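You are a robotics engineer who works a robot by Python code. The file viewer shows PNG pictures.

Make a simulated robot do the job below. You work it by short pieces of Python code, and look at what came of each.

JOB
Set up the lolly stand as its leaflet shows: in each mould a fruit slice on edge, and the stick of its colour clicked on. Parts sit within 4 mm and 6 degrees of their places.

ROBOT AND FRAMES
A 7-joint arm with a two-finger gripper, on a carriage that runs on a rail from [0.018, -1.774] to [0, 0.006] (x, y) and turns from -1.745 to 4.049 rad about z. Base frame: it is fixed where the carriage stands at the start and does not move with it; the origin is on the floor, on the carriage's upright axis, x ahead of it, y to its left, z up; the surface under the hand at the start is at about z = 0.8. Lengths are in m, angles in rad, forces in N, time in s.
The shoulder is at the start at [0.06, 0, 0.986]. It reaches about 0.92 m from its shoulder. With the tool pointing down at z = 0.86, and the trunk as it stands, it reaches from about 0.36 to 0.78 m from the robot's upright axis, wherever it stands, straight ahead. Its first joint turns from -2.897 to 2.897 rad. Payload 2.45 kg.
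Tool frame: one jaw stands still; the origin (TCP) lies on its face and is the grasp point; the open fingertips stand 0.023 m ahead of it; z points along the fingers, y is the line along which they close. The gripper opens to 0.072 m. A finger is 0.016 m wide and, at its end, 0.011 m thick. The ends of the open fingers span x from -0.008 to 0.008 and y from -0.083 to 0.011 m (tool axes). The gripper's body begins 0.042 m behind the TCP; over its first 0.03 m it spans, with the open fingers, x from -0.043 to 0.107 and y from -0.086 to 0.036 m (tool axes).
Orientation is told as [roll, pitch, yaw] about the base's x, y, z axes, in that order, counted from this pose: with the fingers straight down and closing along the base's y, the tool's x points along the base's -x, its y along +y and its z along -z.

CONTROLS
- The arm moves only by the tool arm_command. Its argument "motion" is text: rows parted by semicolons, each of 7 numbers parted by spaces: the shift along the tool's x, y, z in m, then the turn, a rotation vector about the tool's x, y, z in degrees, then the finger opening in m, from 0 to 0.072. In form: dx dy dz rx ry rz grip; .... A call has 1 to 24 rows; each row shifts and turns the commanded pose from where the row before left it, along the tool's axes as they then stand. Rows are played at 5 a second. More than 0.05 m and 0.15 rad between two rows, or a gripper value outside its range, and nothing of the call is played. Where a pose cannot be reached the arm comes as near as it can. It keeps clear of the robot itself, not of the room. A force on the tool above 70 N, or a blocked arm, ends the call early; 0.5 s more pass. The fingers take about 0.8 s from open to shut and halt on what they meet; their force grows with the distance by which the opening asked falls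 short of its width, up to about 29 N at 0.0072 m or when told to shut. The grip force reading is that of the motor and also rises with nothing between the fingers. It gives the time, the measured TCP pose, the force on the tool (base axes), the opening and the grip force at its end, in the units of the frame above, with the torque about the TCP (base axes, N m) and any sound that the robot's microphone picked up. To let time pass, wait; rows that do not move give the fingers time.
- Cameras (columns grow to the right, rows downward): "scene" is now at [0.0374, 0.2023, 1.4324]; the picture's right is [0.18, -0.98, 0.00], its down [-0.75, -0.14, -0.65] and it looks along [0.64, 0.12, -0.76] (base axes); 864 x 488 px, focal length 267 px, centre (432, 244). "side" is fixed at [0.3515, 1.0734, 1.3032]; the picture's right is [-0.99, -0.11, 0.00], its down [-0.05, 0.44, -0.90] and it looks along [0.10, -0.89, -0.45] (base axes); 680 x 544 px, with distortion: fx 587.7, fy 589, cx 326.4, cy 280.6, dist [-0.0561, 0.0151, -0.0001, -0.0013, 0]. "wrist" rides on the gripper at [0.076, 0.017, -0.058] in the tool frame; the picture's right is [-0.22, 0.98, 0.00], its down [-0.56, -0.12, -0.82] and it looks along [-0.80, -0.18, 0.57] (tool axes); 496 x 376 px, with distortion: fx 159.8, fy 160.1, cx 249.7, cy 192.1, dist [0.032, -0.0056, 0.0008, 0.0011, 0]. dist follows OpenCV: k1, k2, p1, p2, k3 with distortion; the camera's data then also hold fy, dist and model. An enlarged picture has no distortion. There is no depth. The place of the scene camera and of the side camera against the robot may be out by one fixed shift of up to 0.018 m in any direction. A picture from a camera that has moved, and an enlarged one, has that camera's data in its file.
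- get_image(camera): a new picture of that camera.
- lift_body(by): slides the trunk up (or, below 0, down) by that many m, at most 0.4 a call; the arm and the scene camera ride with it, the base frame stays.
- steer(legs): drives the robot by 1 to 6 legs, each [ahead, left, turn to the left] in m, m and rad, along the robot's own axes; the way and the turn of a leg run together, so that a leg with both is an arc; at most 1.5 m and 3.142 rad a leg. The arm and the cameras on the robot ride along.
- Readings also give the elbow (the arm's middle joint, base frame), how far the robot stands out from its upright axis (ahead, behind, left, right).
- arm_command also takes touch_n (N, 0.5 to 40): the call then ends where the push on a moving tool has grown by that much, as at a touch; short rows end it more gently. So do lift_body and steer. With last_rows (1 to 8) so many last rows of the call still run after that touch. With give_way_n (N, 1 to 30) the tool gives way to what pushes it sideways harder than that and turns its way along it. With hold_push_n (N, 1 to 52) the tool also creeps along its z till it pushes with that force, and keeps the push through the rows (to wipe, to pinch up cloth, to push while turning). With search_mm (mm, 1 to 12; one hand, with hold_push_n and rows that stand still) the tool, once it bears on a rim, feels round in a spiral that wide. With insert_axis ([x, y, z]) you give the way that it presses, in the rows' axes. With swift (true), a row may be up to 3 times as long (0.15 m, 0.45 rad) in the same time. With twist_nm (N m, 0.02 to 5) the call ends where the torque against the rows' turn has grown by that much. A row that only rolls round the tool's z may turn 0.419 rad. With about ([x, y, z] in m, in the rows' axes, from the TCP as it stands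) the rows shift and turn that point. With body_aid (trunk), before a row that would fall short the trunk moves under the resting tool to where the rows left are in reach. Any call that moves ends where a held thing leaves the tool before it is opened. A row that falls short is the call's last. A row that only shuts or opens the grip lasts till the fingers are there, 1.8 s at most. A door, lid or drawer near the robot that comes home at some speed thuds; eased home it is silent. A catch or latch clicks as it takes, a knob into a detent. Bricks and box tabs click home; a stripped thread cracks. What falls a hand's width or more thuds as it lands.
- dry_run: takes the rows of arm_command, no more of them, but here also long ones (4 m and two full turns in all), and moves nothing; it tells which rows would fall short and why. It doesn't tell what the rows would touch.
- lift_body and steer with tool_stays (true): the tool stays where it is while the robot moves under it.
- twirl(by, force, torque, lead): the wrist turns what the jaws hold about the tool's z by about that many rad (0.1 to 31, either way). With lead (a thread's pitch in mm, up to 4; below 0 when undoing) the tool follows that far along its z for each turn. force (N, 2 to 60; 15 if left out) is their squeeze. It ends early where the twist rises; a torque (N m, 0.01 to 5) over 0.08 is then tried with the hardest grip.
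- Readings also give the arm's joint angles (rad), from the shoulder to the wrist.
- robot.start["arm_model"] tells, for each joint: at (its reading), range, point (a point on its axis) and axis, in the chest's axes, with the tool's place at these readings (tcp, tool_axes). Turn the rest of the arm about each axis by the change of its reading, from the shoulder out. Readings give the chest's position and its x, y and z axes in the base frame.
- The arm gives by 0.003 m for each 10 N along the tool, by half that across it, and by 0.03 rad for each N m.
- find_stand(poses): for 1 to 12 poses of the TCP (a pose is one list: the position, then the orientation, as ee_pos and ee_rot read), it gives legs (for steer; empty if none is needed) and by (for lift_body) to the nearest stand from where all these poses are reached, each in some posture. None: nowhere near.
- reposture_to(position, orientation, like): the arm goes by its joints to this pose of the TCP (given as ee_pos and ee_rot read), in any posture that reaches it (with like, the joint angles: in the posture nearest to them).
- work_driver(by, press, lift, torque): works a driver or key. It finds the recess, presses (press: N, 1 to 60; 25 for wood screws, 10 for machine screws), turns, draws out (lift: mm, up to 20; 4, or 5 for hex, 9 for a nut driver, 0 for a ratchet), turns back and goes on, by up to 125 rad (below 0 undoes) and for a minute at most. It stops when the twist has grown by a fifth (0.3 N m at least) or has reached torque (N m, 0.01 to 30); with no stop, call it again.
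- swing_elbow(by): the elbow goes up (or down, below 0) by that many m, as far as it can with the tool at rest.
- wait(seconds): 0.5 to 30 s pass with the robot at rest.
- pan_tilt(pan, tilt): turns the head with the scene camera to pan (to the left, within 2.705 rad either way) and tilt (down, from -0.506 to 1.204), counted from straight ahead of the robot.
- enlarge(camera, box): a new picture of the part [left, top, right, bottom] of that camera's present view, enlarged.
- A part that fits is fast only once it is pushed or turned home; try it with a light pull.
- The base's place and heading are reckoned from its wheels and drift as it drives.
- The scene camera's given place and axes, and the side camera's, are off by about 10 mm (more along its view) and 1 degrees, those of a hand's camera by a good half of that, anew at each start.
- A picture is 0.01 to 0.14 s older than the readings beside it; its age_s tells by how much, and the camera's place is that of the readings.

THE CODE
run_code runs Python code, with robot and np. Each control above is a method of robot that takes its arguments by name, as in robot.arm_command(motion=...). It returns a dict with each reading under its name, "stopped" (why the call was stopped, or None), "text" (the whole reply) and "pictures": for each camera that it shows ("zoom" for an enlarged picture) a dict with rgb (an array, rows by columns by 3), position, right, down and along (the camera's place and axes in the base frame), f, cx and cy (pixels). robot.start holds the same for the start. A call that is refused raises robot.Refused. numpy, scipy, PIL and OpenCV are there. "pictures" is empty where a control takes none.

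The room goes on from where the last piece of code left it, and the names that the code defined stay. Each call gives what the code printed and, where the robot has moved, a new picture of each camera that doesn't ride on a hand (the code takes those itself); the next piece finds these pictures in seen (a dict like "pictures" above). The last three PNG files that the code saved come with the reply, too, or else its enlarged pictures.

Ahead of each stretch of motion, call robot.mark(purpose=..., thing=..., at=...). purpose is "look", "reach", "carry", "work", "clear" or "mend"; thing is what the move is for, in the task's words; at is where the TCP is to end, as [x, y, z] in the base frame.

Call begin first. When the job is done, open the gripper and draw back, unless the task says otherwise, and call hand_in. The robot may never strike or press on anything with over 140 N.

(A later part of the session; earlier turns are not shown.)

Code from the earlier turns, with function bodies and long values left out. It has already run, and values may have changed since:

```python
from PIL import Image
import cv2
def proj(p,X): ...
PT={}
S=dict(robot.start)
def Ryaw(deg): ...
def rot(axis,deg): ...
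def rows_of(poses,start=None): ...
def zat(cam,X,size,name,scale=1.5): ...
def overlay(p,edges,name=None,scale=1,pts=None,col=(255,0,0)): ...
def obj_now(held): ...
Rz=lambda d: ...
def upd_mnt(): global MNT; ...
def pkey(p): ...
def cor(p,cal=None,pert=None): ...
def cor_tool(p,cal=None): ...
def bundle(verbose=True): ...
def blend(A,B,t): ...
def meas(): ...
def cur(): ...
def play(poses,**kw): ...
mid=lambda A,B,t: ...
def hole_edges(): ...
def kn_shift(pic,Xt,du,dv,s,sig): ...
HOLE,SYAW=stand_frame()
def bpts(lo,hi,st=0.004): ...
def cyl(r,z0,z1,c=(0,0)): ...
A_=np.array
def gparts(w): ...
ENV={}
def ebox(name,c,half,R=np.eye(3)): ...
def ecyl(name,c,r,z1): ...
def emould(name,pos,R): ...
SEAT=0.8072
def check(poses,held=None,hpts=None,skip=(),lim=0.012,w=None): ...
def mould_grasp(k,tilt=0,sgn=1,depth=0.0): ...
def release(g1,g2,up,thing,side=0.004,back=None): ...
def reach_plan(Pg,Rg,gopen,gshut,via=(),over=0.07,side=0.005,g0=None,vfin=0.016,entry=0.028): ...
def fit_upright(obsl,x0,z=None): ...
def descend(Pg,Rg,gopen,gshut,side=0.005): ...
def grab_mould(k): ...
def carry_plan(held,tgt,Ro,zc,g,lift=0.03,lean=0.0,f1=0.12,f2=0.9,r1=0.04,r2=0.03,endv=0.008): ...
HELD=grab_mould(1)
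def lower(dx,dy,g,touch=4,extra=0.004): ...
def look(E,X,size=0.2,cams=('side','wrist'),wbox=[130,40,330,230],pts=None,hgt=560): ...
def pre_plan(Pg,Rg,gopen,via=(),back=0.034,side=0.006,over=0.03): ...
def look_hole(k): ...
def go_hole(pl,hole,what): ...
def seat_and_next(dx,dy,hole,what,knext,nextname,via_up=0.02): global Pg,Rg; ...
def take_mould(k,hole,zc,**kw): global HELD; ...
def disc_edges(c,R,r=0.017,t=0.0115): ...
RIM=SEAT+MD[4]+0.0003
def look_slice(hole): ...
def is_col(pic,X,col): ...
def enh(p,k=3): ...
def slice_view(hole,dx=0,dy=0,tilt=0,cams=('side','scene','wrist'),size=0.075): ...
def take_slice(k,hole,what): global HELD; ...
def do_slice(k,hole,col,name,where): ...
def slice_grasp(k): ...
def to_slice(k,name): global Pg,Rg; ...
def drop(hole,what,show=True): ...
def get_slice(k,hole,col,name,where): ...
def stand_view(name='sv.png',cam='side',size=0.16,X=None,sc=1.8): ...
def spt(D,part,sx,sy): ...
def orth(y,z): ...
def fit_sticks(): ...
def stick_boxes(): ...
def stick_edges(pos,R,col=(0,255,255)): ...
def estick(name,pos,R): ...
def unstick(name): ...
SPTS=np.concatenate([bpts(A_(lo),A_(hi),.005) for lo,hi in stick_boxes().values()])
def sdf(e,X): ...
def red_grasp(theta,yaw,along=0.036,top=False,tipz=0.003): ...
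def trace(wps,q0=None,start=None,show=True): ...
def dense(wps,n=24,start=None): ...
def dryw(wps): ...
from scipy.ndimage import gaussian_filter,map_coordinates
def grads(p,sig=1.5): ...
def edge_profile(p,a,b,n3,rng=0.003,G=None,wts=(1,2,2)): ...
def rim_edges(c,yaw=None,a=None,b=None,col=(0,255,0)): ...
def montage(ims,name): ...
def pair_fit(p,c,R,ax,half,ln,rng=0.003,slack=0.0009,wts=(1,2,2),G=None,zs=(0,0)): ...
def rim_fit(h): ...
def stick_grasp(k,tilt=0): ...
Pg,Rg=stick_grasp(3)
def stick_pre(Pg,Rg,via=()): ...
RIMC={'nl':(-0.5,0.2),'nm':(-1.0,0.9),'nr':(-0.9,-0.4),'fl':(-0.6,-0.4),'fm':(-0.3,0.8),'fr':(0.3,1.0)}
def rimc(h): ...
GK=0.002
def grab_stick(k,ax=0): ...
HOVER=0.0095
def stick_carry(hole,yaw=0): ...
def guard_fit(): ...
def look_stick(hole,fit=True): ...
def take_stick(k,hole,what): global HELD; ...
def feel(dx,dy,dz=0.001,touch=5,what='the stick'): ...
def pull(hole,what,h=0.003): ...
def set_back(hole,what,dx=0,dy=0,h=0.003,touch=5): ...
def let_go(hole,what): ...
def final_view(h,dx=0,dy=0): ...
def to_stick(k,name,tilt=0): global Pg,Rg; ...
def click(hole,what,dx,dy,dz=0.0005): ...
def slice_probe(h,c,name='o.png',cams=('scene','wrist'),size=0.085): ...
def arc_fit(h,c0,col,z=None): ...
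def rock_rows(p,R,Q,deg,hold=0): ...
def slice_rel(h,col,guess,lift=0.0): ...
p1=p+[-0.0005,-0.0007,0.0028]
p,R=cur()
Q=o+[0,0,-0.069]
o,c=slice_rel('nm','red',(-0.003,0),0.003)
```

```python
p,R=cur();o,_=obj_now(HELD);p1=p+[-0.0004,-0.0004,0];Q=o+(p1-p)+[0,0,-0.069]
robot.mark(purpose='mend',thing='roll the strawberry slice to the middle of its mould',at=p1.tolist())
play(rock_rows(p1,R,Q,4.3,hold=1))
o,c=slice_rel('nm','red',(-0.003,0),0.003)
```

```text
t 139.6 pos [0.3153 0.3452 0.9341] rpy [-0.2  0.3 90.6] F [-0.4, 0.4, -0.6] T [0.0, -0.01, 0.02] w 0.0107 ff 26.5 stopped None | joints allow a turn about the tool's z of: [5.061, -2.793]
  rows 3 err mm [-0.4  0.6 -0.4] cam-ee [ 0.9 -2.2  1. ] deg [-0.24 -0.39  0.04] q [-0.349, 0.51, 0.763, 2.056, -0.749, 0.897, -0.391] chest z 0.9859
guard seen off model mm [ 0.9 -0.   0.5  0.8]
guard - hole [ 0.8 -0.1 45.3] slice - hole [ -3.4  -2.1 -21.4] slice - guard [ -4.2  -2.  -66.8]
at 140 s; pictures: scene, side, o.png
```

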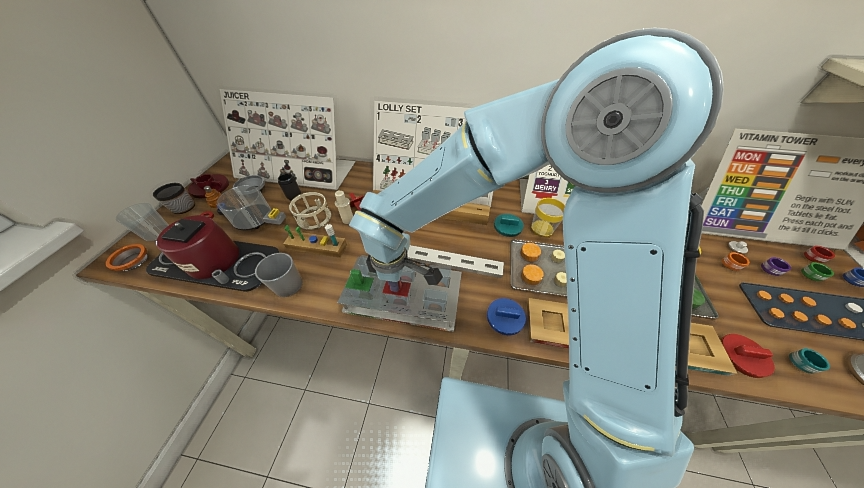

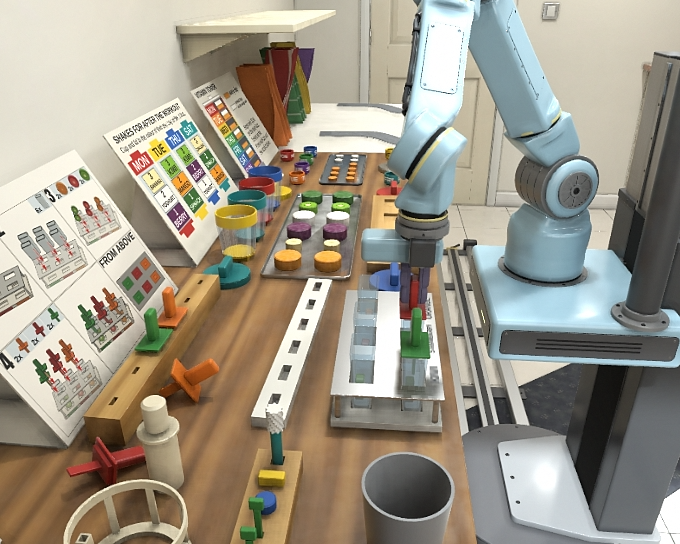

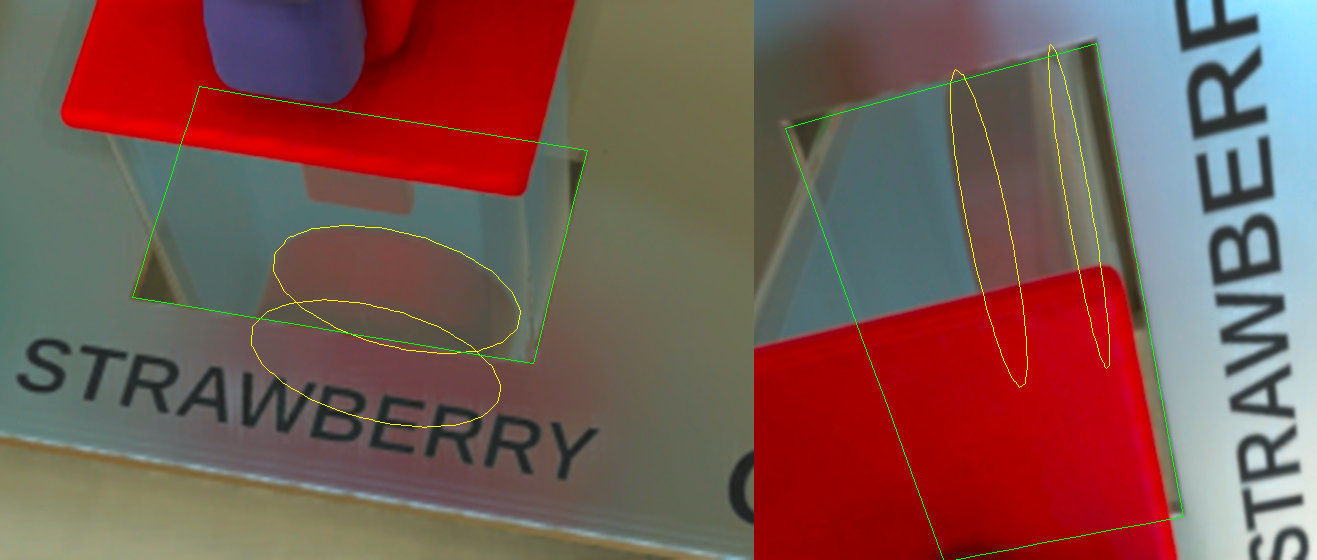

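```python
def sim_tip(mu,peak,rate,kn,ch=0.0,x0=-0.0036,hold=0.2,Wd=0.0092):
    n=len(mu);dt=1e-4;b=0.0056;h=0.017;k2=h*h/4+b*b/3;tp=0.05
    V=A_([[-b+ch,-h],[b-ch,-h],[b,-h+ch],[b,h-ch],[b-ch,h],[-b+ch,h],[-b,h-ch],[-b,-h+ch]]) if ch else A_([[-b,-h],[b,-h],[b,h],[-b,h]])
    x=np.full(n,x0);z=np.full(n,h-1e-5);a=np.zeros(n);vx=a*0;vz=a*0;w=a*0;th=a*0;th1=a*0;T=peak/rate
    nw=np.hypot(1,tp);planes=[(0,1,0),(1/nw,tp/nw,Wd/nw),(-1/nw,tp/nw,Wd/nw)];st=np.zeros((3,len(V),n));cn=2*np.sqrt(kn)*0.5
    for i in range(int((2*T.max()+hold+1.2)/dt)):
        t=i*dt;cmd=np.where(t<T,rate*t,np.where(t<T+hold,peak,np.maximum(peak-0.75*(t-T-hold),0)));th1+=(cmd-th1)*dt/0.06;th+=(th1-th)*dt/0.06
        fx=9.81*np.sin(th);fz=-9.81*np.cos(th);tq=a*0;c,s=np.cos(a),np.sin(a)
        rx=V[:,:1]*c-V[:,1:]*s;rz=V[:,:1]*s+V[:,1:]*c;ux=vx-w*rz;uz=vz+w*rx
        for j,(nx,nz,d) in enumerate(planes):
            pen=-((x+rx)*nx+(z+rz)*nz+d);on=pen>0;N=np.maximum(kn*pen-cn*(ux*nx+uz*nz),0)*on;ut=ux*nz-uz*nx
            st[j]=(st[j]+ut*dt)*on;F=np.clip(-kn*st[j]-cn*ut,-mu*N,mu*N);st[j]=np.clip(st[j],-mu*N/kn,mu*N/kn)
            gx=N*nx+F*nz;gz=N*nz-F*nx;fx=fx+gx.sum(0);fz=fz+gz.sum(0);tq=tq+(rx*gz-rz*gx).sum(0)
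        vx+=fx*dt;vz+=fz*dt;w+=tq/k2*dt;x+=vx*dt;z+=vz*dt;a+=w*dt
    return x*1000,np.degrees(a)
mus=A_([.2,.3,.45,.6,.8,1.0]);pk=A_([18,22,26,30,36,42,50,60]);M_,P_=np.meshgrid(mus,pk,indexing='ij')
for rate,kn,ch in((0.75,1e5,0),(0.75,1e5,0.001),(2.0,1e5,0)):
    x,a=sim_tip(M_.ravel(),np.radians(P_.ravel()),rate,kn,ch,hold=0.2 if rate<1 else 0.2);print('rate',rate,'chamfer',ch,'peaks',pk)
    for m,xr,ar in zip(mus,x.reshape(M_.shape),a.reshape(M_.shape)): print(' mu',m,' '.join('%5.1f/%3.0f'%v for v in zip(xr,ar)))
```

```text
rate 0.75 chamfer 0 peaks [18 22 26 30 36 42 50 60]
 mu 0.2   3.6/ -0   3.6/ -0   3.6/ -0   3.6/ -0   3.6/ -0   3.6/ -0   3.6/ -0   3.6/ -0
 mu 0.3  -0.5/ -0   3.6/ -0   3.6/ -0   3.6/ -0   3.6/ -0   3.6/ -0   3.6/ -0   3.6/ -0
 mu 0.45  -3.6/ -0  -2.9/ -0  -2.6/ -0  -2.6/ -0  -2.6/ -0  -2.6/ -0  -2.6/ -0   3.6/ -0
 mu 0.6  -3.6/ -0  -3.3/ -0  -3.2/ -0  -3.2/ -0  -3.2/ -0  -3.2/ -0  -3.2/ -0  -3.2/ -0
 mu 0.8  -3.6/ -0  -3.5/ -0  -3.4/ -0  -3.4/ -0  -3.4/ -0  -3.4/ -0  -3.4/ -0  -3.4/ -0
 mu 1.0  -3.6/ -0  -3.5/ -0  -3.4/ -0  -3.4/ -0  -3.4/ -0  -3.4/ -0  -3.4/ -0  -3.4/ -0
rate 0.75 chamfer 0.001 peaks [18 22 26 30 36 42 50 60]
 mu 0.2   3.7/  0   3.7/  0   3.7/  0   3.7/  0   3.7/  0   3.7/  0   3.7/  0   3.7/  0
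 mu 0.3  -2.6/  0  -2.1/ -0  -1.9/ -0  -1.9/ -0  -1.9/  0   3.7/ -0   3.7/ -0   3.7/ -0
 mu 0.45  -3.3/  0  -3.1/  0  -3.1/  0  -3.1/  0  -3.1/ -0  -3.1/  0  -3.1/  0   3.7/ -0
 mu 0.6  -3.4/ -0  -3.4/ -0  -3.3/ -0  -3.3/ -0  -3.3/  0  -3.3/ -0  -3.3/ -0  -3.3/  0
 mu 0.8   1.2/-15  -3.4/ -0  -3.4/ -0  -3.4/ -0  -3.4/  0  -3.4/ -0  -3.4/ -0  -3.4/  0
 mu 1.0   1.2/-15   1.2/-15   1.2/-15   1.2/-15   1.2/-15   1.2/-15   1.2/-15   1.2/-15
rate 2.0 chamfer 0 peaks [18 22 26 30 36 42 50 60]
 mu 0.2   3.6/ -0   3.6/ -0   3.6/ -0   3.6/ -0   3.6/ -0   3.6/ -0   3.6/ -0   3.6/ -0
 mu 0.3  -2.9/ -0   3.6/ -0   3.6/ -0   3.6/ -0   3.6/ -0   3.6/ -0   3.6/ -0   3.6/ -0
 mu 0.45  -3.6/ -0  -2.9/ -0  -2.5/ -0  -2.2/ -0  -1.8/ -0  -1.6/ -0  -1.6/  0   3.6/ -0
 mu 0.6  -3.6/ -0  -3.3/ -0  -3.1/ -0  -3.0/ -0  -2.8/ -0  -2.8/ -0  -2.8/ -0  -2.5/ -1
 mu 0.8  -3.6/ -0  -3.5/ -0  -3.4/ -0  -3.3/ -0  -3.2/ -0  -3.2/ -0  -3.2/ -0  -3.1/ -0
 mu 1.0  -3.6/ -0  -3.5/ -0  -3.4/ -0  -3.4/ -0  -3.3/ -0  -3.3/ -0  -3.3/ -0  -3.3/ -0
at 140 s; pictures: none, as the robot has not moved
```

```python
p,R=cur()
robot.mark(purpose='work',thing='set the mould with the red stick back in its pocket',at=(p+[0.0004,0.0012,-0.0035]).tolist())
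Rl=Ryaw(90+SYAW)
play([(p+[0.0004,0.0012,-d],Rl,GK) for d in(0.001,0.0025,0.004,0.0055,0.007)],touch_n=5)
print('guard above rim mm',round((obj_now(HELD)[0][2]-RIM)*1000,1))
assert S['stopped'] and obj_now(HELD)[0][2]-RIM<0.0022
o,c=slice_rel('nm','red',(-0.003,0))
Image.open('o.png').save('nm_final.png')
let_go('nm','the red stick')
to_stick(1,'an orange stick')
```

```text
t 141.1 pos [0.3147 0.346  0.9316] rpy [-0.2  0.3 90.6] F [0.1, -0.5, 0.4] T [-0.01, 0.01, 0.01] w 0.0107 ff 25.8 stopped stopped in row 5: the force on the tool changed by as much as was asked; the commanded pose now lies on the row's line, as far along as the tool got | joints allow a turn about the tool's z of: [5.061, -2.967] stopped in row 5: the force on the tool changed by as much as was asked; the commanded pose now lies on the row's line, as far along as the tool got
  rows 5 err mm [-1.6  0.6  3.5] cam-ee [ 0.1 -0.6 -0.5] deg [-0.26 -0.27  0.08] q [-0.36, 0.517, 0.756, 2.054, -0.754, 0.892, -0.38] chest z 0.9859
guard above rim mm 0.5
guard seen off model mm [ 1.5 -0.2  0.6  0.9]
guard - hole [ 0.2  1.5 41.9] slice - hole [ -3.8  -0.5 -24.4] slice - guard [ -4.   -2.  -66.3]
t 142.8 pos [0.3128 0.3447 0.9831] rpy [-0.2 -0.3 90.7] F [0.9, -0.9, -0.2] T [-0.01, 0.0, -0.03] w 0.0219 ff 0.1 stopped None | joints allow a turn about the tool's z of: [4.887, -2.793]
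  rows 5 err mm [ 1.9 -0.8  1.5] cam-ee [-0.8  0.7 -0.5] deg [0.6  0.01 0.03] q [-0.297, 0.428, 0.826, 2.009, -0.681, 1.018, -0.51] chest z 0.9859
  clearance mm: {'fixed-st1.handle': (10.9, 10)}
t 145.4 pos [0.676  0.31   0.9265] rpy [ 0.3 -0.2 89.2] F [0.5, -0.5, -0.6] T [0.0, -0.02, -0.04] w 0.0261 ff 0.3 stopped None | joints allow a turn about the tool's z of: [5.585, -1.571]
  rows 11 err mm [-1.1 -1.2 -1.2] cam-ee [-0.8 -0.7 -0.5] deg [0.31 0.29 0.03] q [-0.278, 1.08, 0.545, 0.813, -0.96, 1.607, -1.365] chest z 0.9856
at 145 s; pictures: scene, side, nm_final.png, o.png
```

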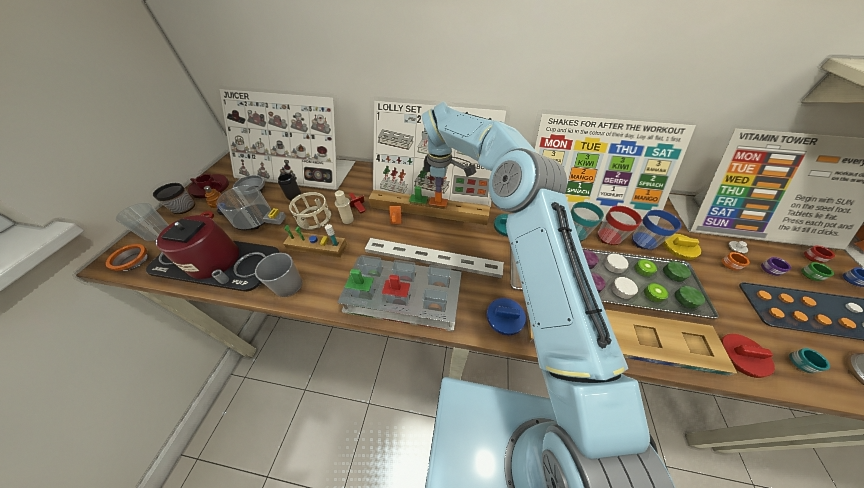

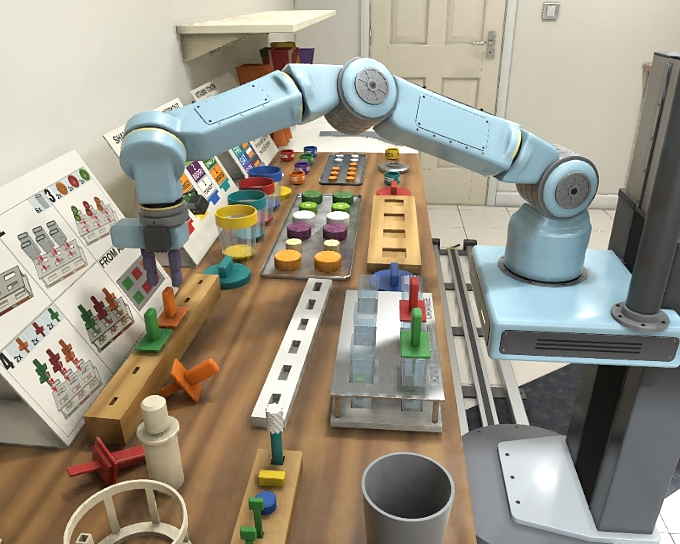

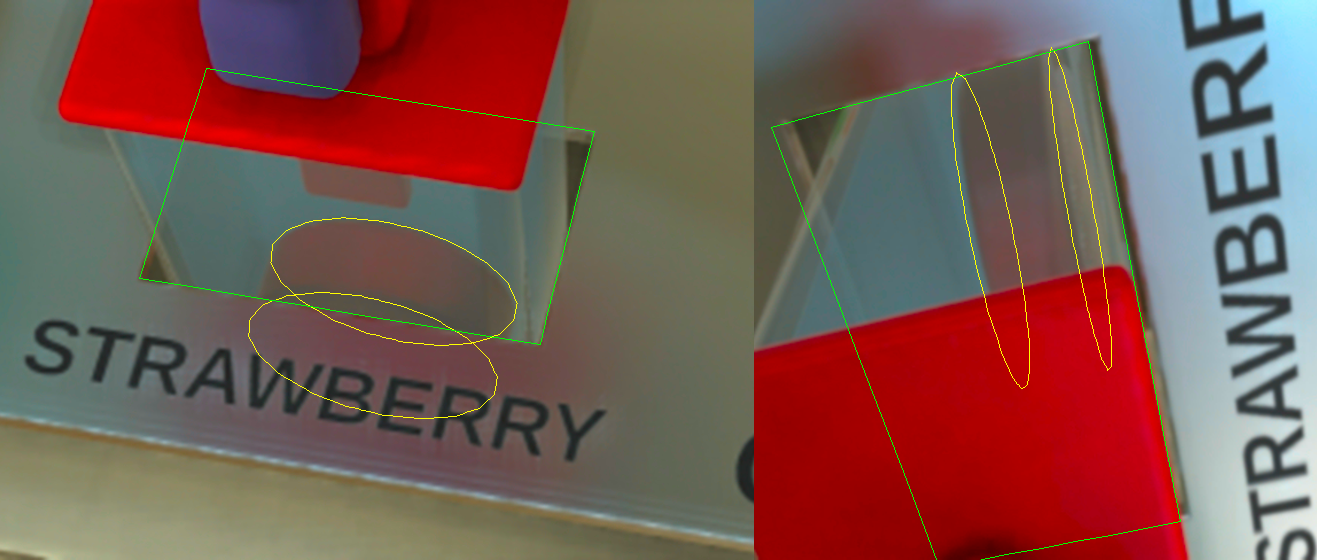

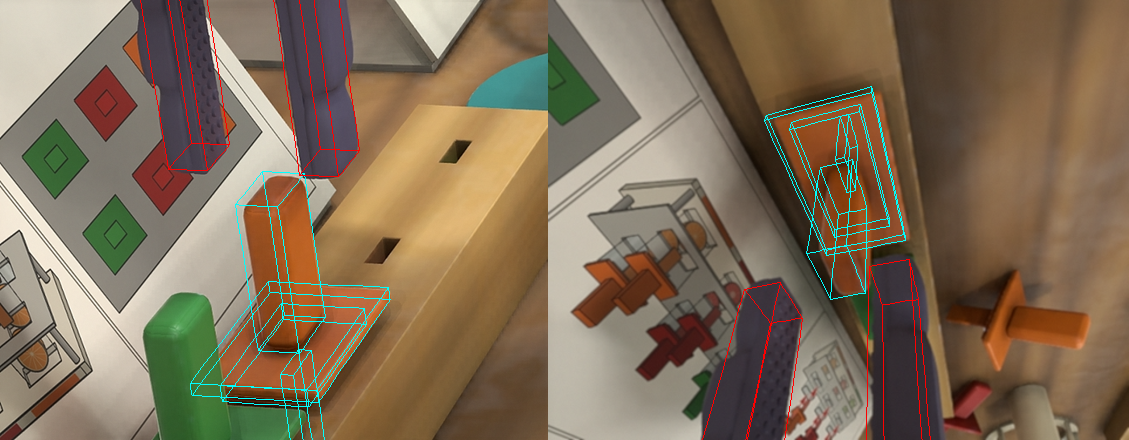

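```python
COL={'l':'green','m':'red','r':'orange'}
for h,g in(('nl',.002),('nm',-.003),('nr',0),('fl',.002),('fm',-.001),('fr',-.003)):
    c=arc_fit(h,A_([HOLE[h][0]+g,HOLE[h][1],SEAT+0.0205]),COL[h[1]]);print(h,((c-HOLE[h])*1000).round(1))
def side_x(hs_,name='o.png'):
    row=[]
    for h in hs_:
        c=A_([*HOLE[h][:2],SEAT+0.0205]);p=zat('side',c+[0,-.005,.03],0.075,'v_side',0)
        E=[(a,b,(255,255,0)) for a,b in disc_edges(c,Rz(SYAW),t=0.011)]+rim_edges(A_([*HOLE[h][:2],RIM]))
        im=overlay(cor(enh(p,2.5)),E,None,1);row.append(im.crop((140,0,540,545)))
    montage([row],name)
side_x(['fl','fm','fr','nr'])
```

```text
nl [  2.8   0.4 -24.4]
nm [ -3.6  -0.2 -24.4]
nr [  0.4  -0.2 -24.4]
fl [  1.8  -0.4 -24.4]
fm [ -1.4   0.8 -24.4]
fr [ -3.6  -0.2 -24.4]
at 145 s; pictures: o.png
```

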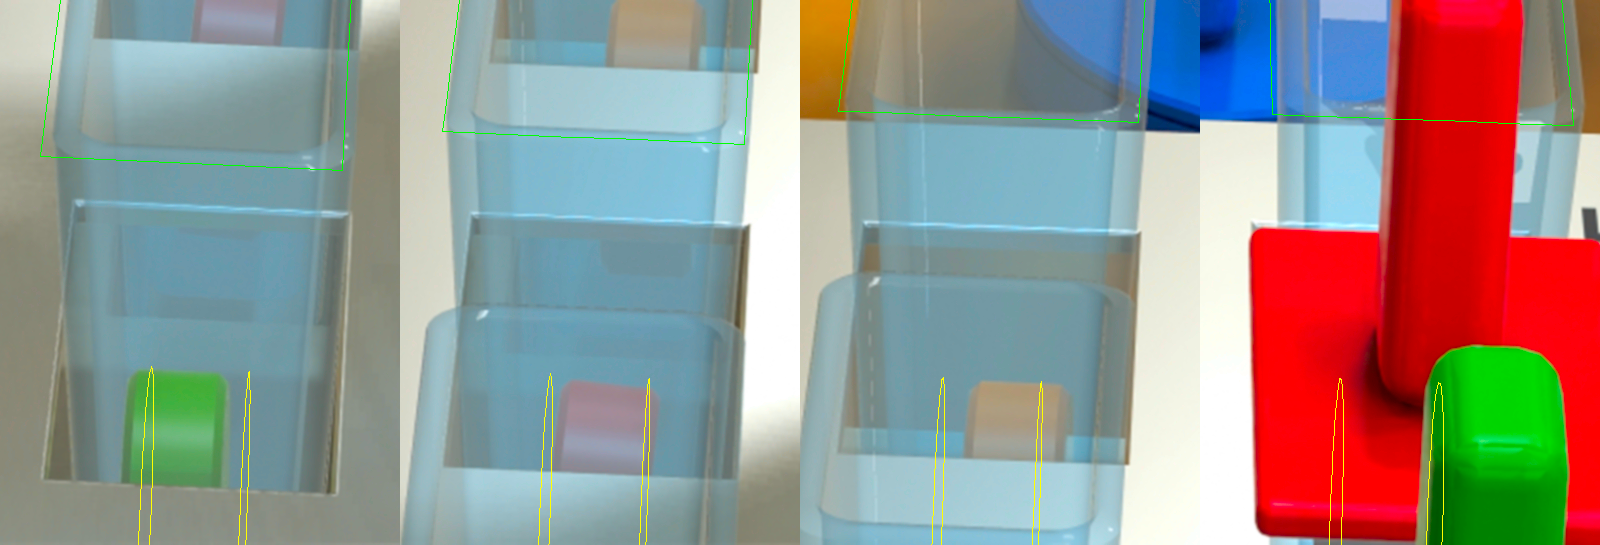

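```python
RIMC.update(fl=(-1.0,-0.4),fm=(-0.5,0.8),fr=(-0.8,1.0))
D=take_stick(1,'nr','the orange stick to the near orange mould')
```

```text
t 146.9 pos [0.6819 0.3119 0.88  ] rpy [ 0.4  0.2 89.3] F [-0.8, 0.5, 0.3] T [0.01, 0.0, 0.02] w 0.0107 ff 25.8 stopped None | joints allow a turn about the tool's z of: [5.236, -1.745]
  rows 5 err mm [-0.3  0.5 -2.2] cam-ee [ 0.3 -1.3  0.5] deg [-0.22  0.38  0.04] q [-0.281, 1.143, 0.534, 0.817, -0.953, 1.529, -1.326] chest z 0.9856
[ 0.0002 -0.0054  0.0357]
  clearance mm: {'held-st0.guard': (9.2, 0), 'held-nr': (4.9, 11)}
t 150.1 pos [0.3162 0.254  0.9387] rpy [ 0.1  0.2 90.8] F [-0.1, 0.1, 1.2] T [-0.01, 0.02, 0.01] w 0.0107 ff 26.4 stopped None | joints allow a turn about the tool's z of: [6.283, -2.793]
  rows 14 err mm [ 1.3 -1.2 -0.3] cam-ee [ 1.2  0.5 -0.7] deg [-0.12  0.08  0.11] q [-0.115, 0.368, 0.803, 2.267, -0.639, 0.771, -0.545] chest z 0.9857
guard seen off model mm [1.4 0.6 0.6 0.8]
stick - rim mm [ 1.3 -0.2  9.3] axes [-0.1  0.   0.1]
at 150 s; pictures: scene, side, o.png
```

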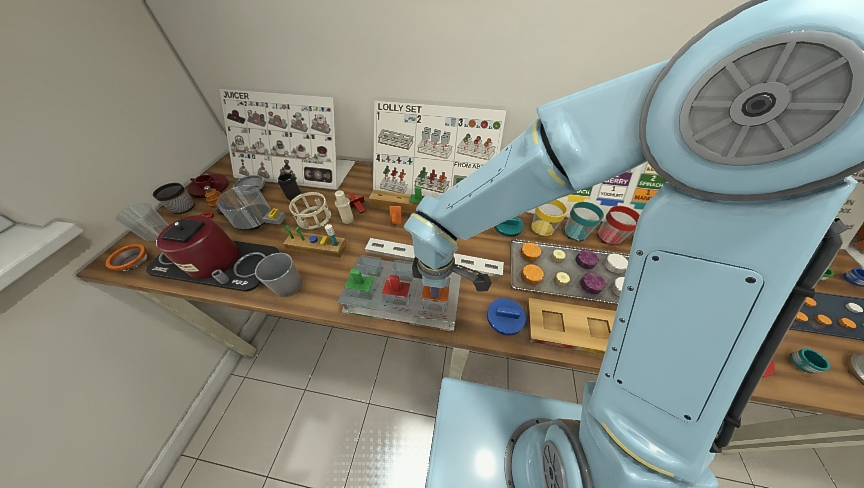

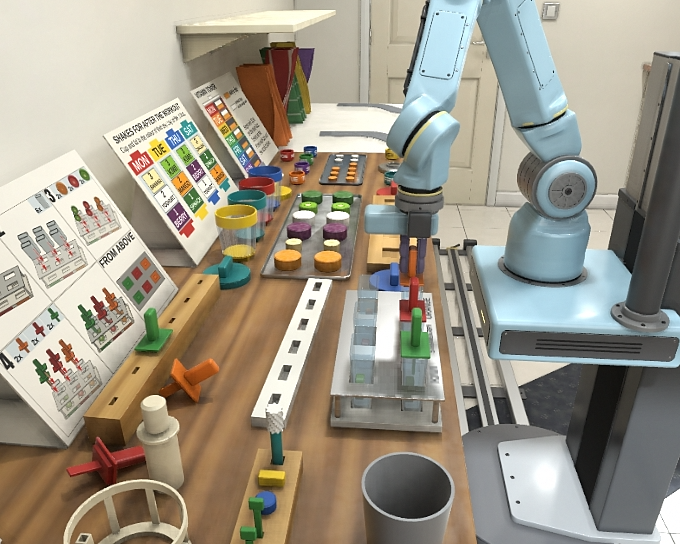

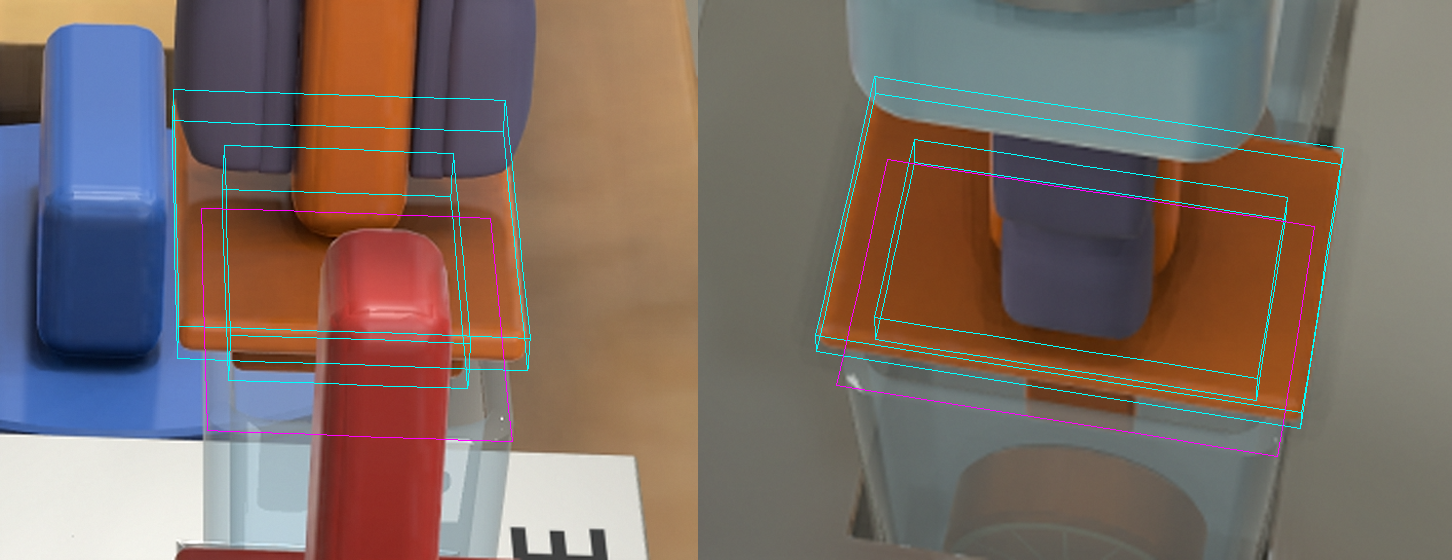

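```python
click('nr','the orange stick',-0.0011,0.0003,dz=0.001)
```

```text
t 151.9 pos [0.3157 0.2554 0.9286] rpy [ 0.   0.2 90.8] F [-0.4, -0.6, 0.1] T [-0.03, 0.01, -0.03] w 0.0107 ff 25.9 stopped stopped in row 7: the force on the tool changed by as much as was asked; the commanded pose now lies on the row's line, as far along as the tool got | joints allow a turn about the tool's z of: [6.283, -2.967] heard: snap stopped in row 7: the force on the tool changed by as much as was asked; the commanded pose now lies on the row's line, as far along as the tool got
  rows 7 err mm [0.5 0.5 3.8] cam-ee [-0.3  0.3 -0.5] deg [-0.07  0.01  0.08] q [-0.14, 0.387, 0.782, 2.276, -0.658, 0.744, -0.508] chest z 0.9857
guard above rim mm 0.2
t 152.8 pos [0.3144 0.2553 0.9306] rpy [-0.1  0.2 90.6] F [0.0, 0.7, -1.0] T [-0.01, -0.01, 0.0] w 0.0107 ff 26.3 stopped None | joints allow a turn about the tool's z of: [6.283, -2.793]
  rows 2 err mm [-0.5 -0.1 -0.4] cam-ee [1.2 0.3 0.6] deg [ 0.07 -0.07 -0.11] q [-0.134, 0.38, 0.789, 2.272, -0.651, 0.752, -0.517] chest z 0.9857
at 153 s; pictures: scene, side, pull.png
```

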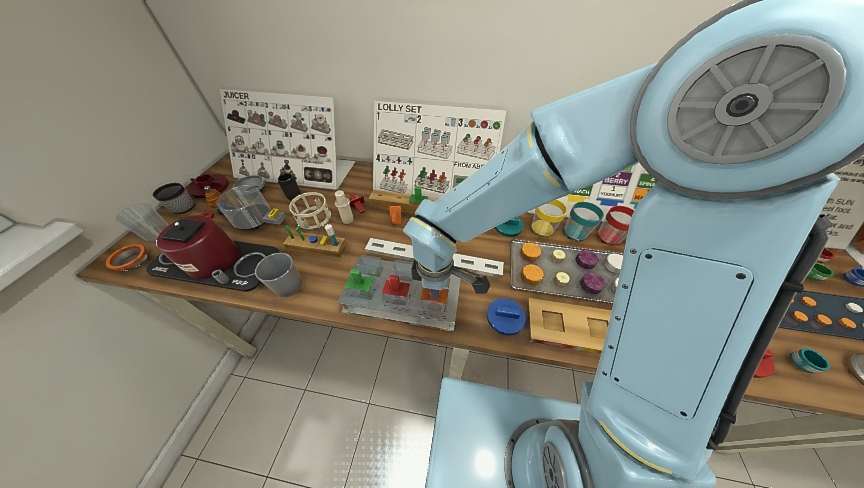

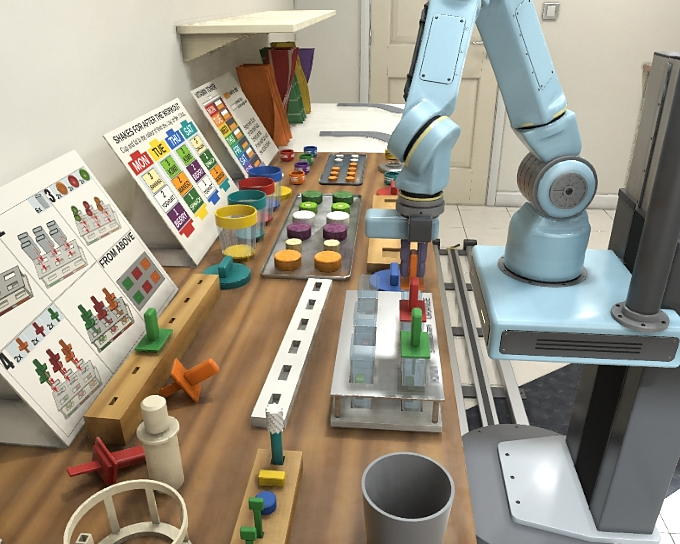

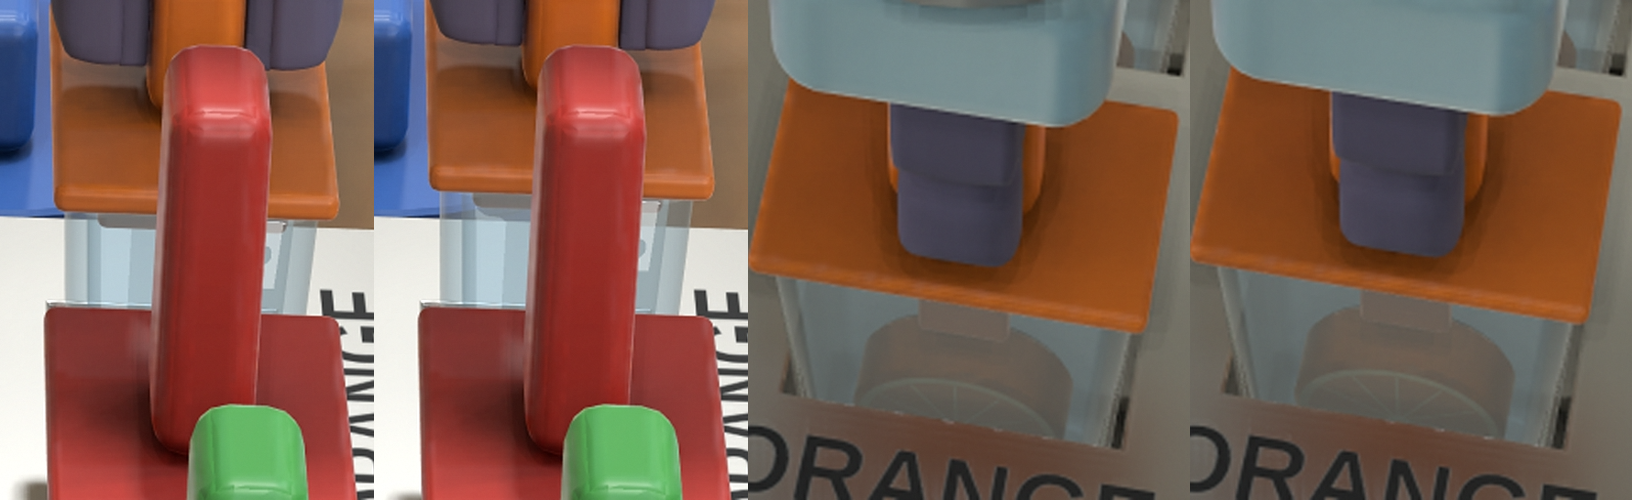

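```python
o,c=slice_rel('nr','orange',(0.001,0),0.0025)
```

```text
guard seen off model mm [0.9 1.2 0.7 1. ]
guard - hole [-0.9  0.7 43.3] slice - hole [  0.9   0.9 -21.9] slice - guard [  1.8   0.2 -65.2]
at 153 s; pictures: o.png
```

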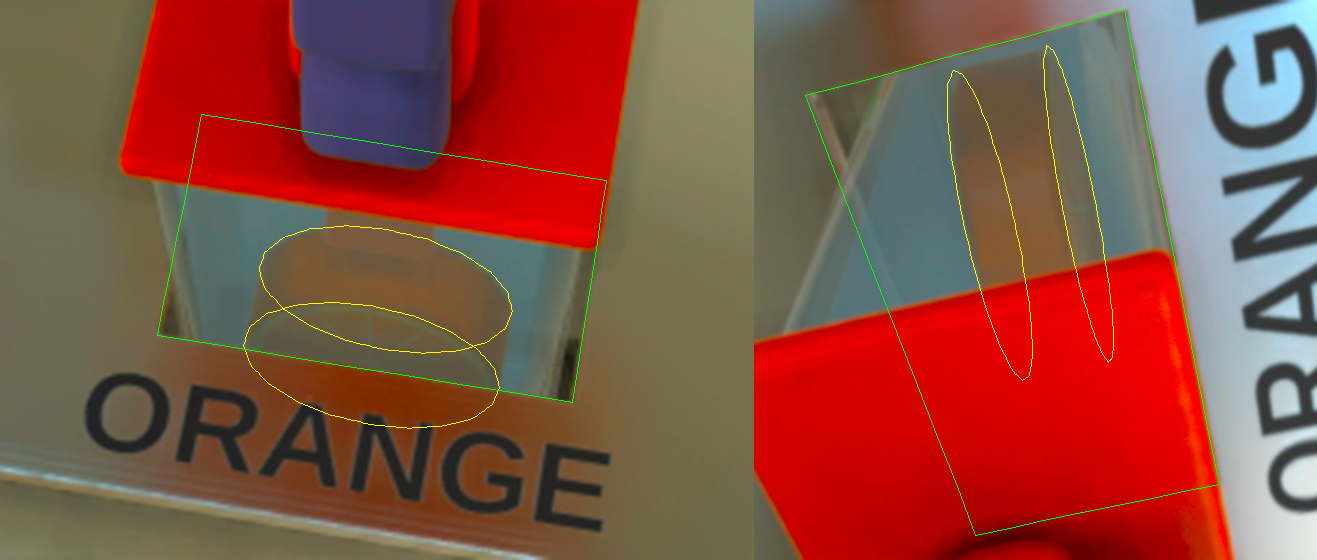

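```python
set_back('nr','the orange stick');assert S['stopped'] and obj_now(HELD)[0][2]-RIM<0.002
let_go('nr','the orange stick')
to_stick(0,'the second green stick',tilt=16)
```

```text
t 154.1 pos [0.3158 0.2555 0.929 ] rpy [ 0.   0.2 90.8] F [0.2, -0.1, -0.1] T [0.01, 0.0, 0.0] w 0.0107 ff 26.5 stopped stopped in row 4: the force on the tool changed by as much as was asked; the commanded pose now lies on the row's line, as far along as the tool got | joints allow a turn about the tool's z of: [6.283, -2.967] stopped in row 4: the force on the tool changed by as much as was asked; the commanded pose now lies on the row's line, as far along as the tool got
  rows 5 err mm [ 0.6 -0.3  4.5] cam-ee [ 0.2 -0.5  0.1] deg [ 0.09 -0.04  0.04] q [-0.141, 0.387, 0.78, 2.276, -0.658, 0.742, -0.506] chest z 0.9857
guard above rim mm -0.1
t 156.2 pos [0.3108 0.2554 0.981 ] rpy [-0.1  0.2 90.8] F [0.0, -0.2, -0.7] T [-0.01, 0.02, -0.01] w 0.0222 ff 0.1 stopped None | joints allow a turn about the tool's z of: [4.014, -2.793]
  rows 5 err mm [-0.8  0.2  1.7] cam-ee [ 0.5  0.2 -0.4] deg [-0.1  -0.02 -0.03] q [-0.038, 0.272, 0.881, 2.22, -0.543, 0.899, -0.696] chest z 0.9857
  clearance mm: {'fixed-st0.handle': (9.4, 10), 'moving-st0.handle': (11.2, 10)}
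t 158.8 pos [0.6758 0.3623 0.924 ] rpy [ -0.2 -16.1  89. ] F [0.0, -1.0, -0.1] T [0.0, -0.02, 0.02] w 0.0262 ff 0.1 stopped None | joints allow a turn about the tool's z of: [4.887, -1.745]
  rows 11 err mm [-1.7 -0.2 -1. ] cam-ee [ 0.8 -0.4  0.6] deg [ 0.07 -0.17 -0.15] q [-0.243, 1.108, 0.661, 0.834, -0.764, 1.372, -1.286] chest z 0.9858
at 159 s; pictures: scene, side, o.png
```

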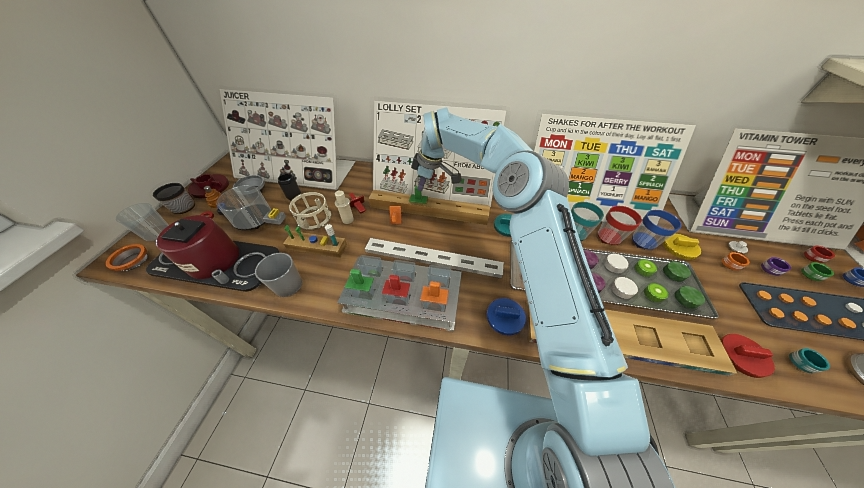

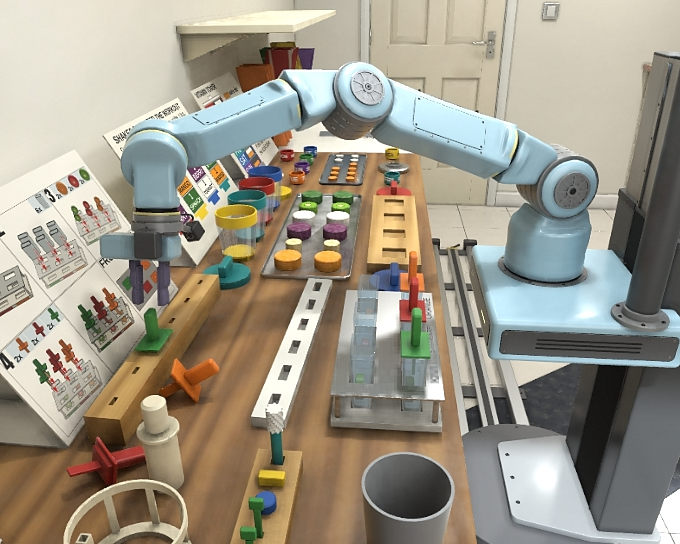

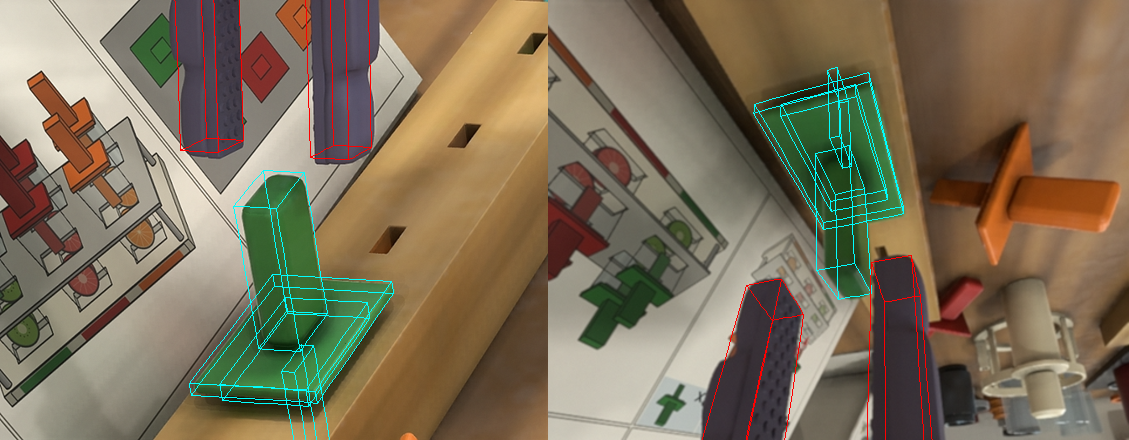

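```python
def clearance(poses,held=None,hpts=None,skip=(),lim=0.012,w=None,start=None,nogrip=()):
    best={};prev=start or cur()
    for i,(P,Q,g) in enumerate(poses):
        for t in(0.34,0.67,1):
            p,R=blend(prev,(P,Q),t);parts=gparts(g if w is None else w)
            if held is not None: parts['held']=hpts@held[1].T+held[0]
            for pn,X in parts.items():
                Xw=X@R.T+p
                for en,e in ENV.items():
                    if en in skip or (pn,en) in nogrip: continue
                    d=sdf(e,Xw).min()
                    if d<lim and d<best.get((pn,en),(9,))[0]: best[(pn,en)]=(d,i)
        prev=(P,Q)
    print('  clearance mm:',{'%s-%s'%k:(round(float(v[0])*1000,1),v[1]) for k,v in best.items()})
    return min([v[0] for v in best.values()]+[lim])
def take_stick(k,hole,what):
    global HELD
    play(descend(Pg,Rg,.025,GK))
    assert 0.009<S['width']<0.014 and S['finger_force']>15
    HELD=grab_stick(k);print(HELD[0])
    pl=stick_carry(hole)
    assert clearance(pl+[(pl[-1][0]-[0,0,.012],pl[-1][1],GK)],HELD,SPTS,w=.011,skip=('stickrack',),nogrip=(('held',hole),('held','stand')))>0.005
    t=robot.dry_run(motion='; '.join(rows_of(pl)))['text'];assert 'every row is in reach' in t,t
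    robot.mark(purpose='carry',thing=what,at=(pl[-1][0]-[0,0,HOVER]).tolist());play(pl)
    return look_stick(hole)
D=take_stick(0,'fl','the second green stick to the far kiwi mould')
```

```text
t 160.4 pos [0.6827 0.374  0.8802] rpy [  0.1 -16.   89. ] F [0.3, -0.3, -0.1] T [0.0, 0.0, 0.02] w 0.0106 ff 25.9 stopped None | joints allow a turn about the tool's z of: [4.712, -1.745]
  rows 5 err mm [-1.  -0.8 -1.6] cam-ee [-0.  -0.4  0.5] deg [-0.03  0.05 -0.18] q [-0.272, 1.189, 0.646, 0.782, -0.763, 1.332, -1.279] chest z 0.9857
[ 0.0065 -0.0053  0.0352]
  clearance mm: {'fixed-fl': (9.1, 12), 'moving-fl': (9.1, 12)}
t 163.3 pos [0.3792 0.4301 0.9394] rpy [  0.1 -16.1  90.2] F [-1.2, -0.3, -0.1] T [-0.01, 0.0, 0.0] w 0.0106 ff 25.7 stopped None | joints allow a turn about the tool's z of: [5.934, -2.793]
  rows 12 err mm [-0.7  1.   0.4] cam-ee [-0.6 -1.9 -0.9] deg [ 0.12  0.07 -0.21] q [-0.347, 0.649, 0.75, 1.822, -0.639, 0.724, -0.483] chest z 0.9854
guard seen off model mm [1.2 2.1 0.7 1. ]
stick - rim mm [0.2 2.4 9.7] axes [ 0.1  0.  -0.1]
at 163 s; pictures: scene, side, o.png
```

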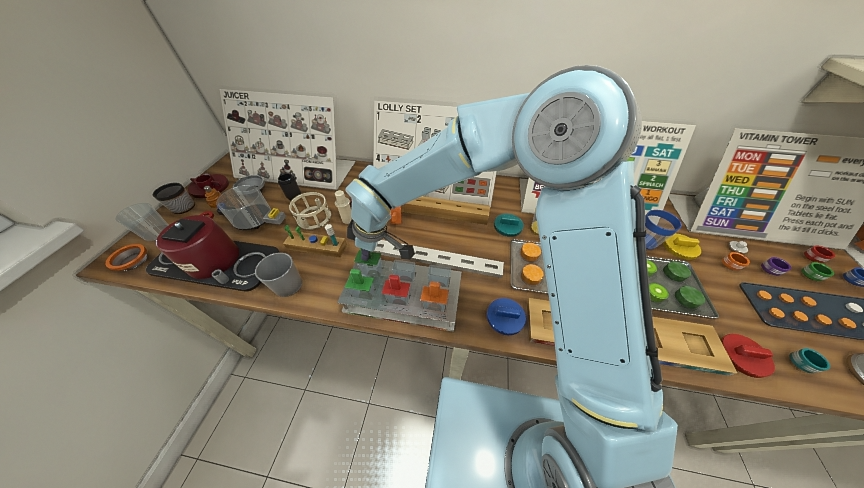

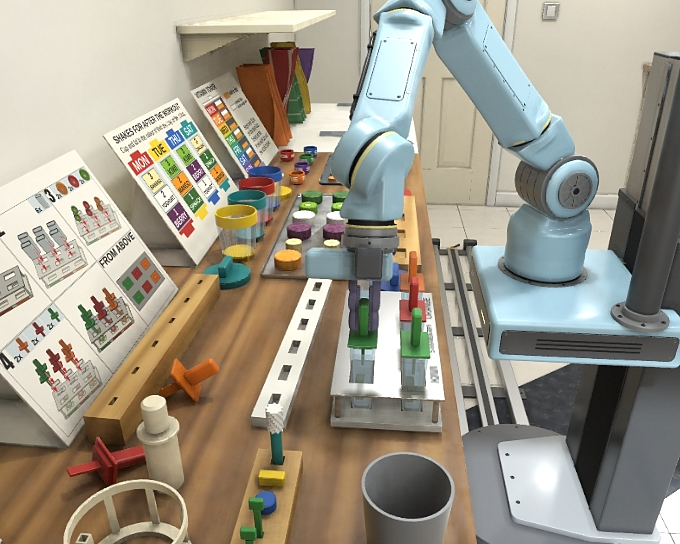

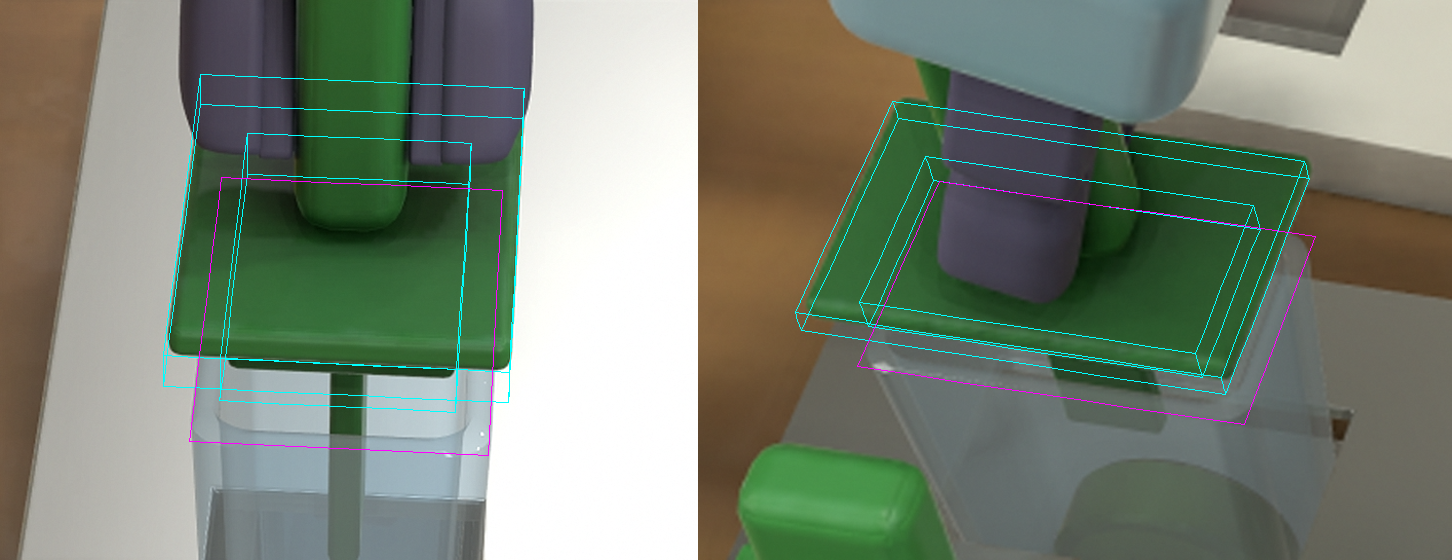

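```python
import inspect
print(cur())
```

```text
(array([0.3793, 0.4286, 0.9388]), array([[ 0.0079, -1.    , -0.0029],
       [-0.961 , -0.0084,  0.2764],
       [-0.2764,  0.0006, -0.9611]]))
at 163 s; pictures: none, as the robot has not moved
```

```python
print(HELD)
o,R=obj_now(HELD);print(o,rimc('fl'),(o-rimc('fl'))*1000)
t,Rh=HELD
p,Rt=cur()
HELD0=HELD
HELD=(t+Rt.T@A_([0,0,0.003]),Rh)
d=look_stick('fl')
```

```text
(array([ 0.0065, -0.0053,  0.0352]), array([[-0.    , -0.9613, -0.2754],
       [-1.    ,  0.    ,  0.    ],
       [ 0.    ,  0.2754, -0.9613]]))
[0.3845 0.4322 0.9032] [0.3856 0.4319 0.8935] [-1.0577  0.3131  9.689 ]
guard seen off model mm [1.  0.7 0.5 1. ]
stick - rim mm [-0.   1.  12.7] axes [ 0.1  0.  -0.1]
at 163 s; pictures: o.png
```

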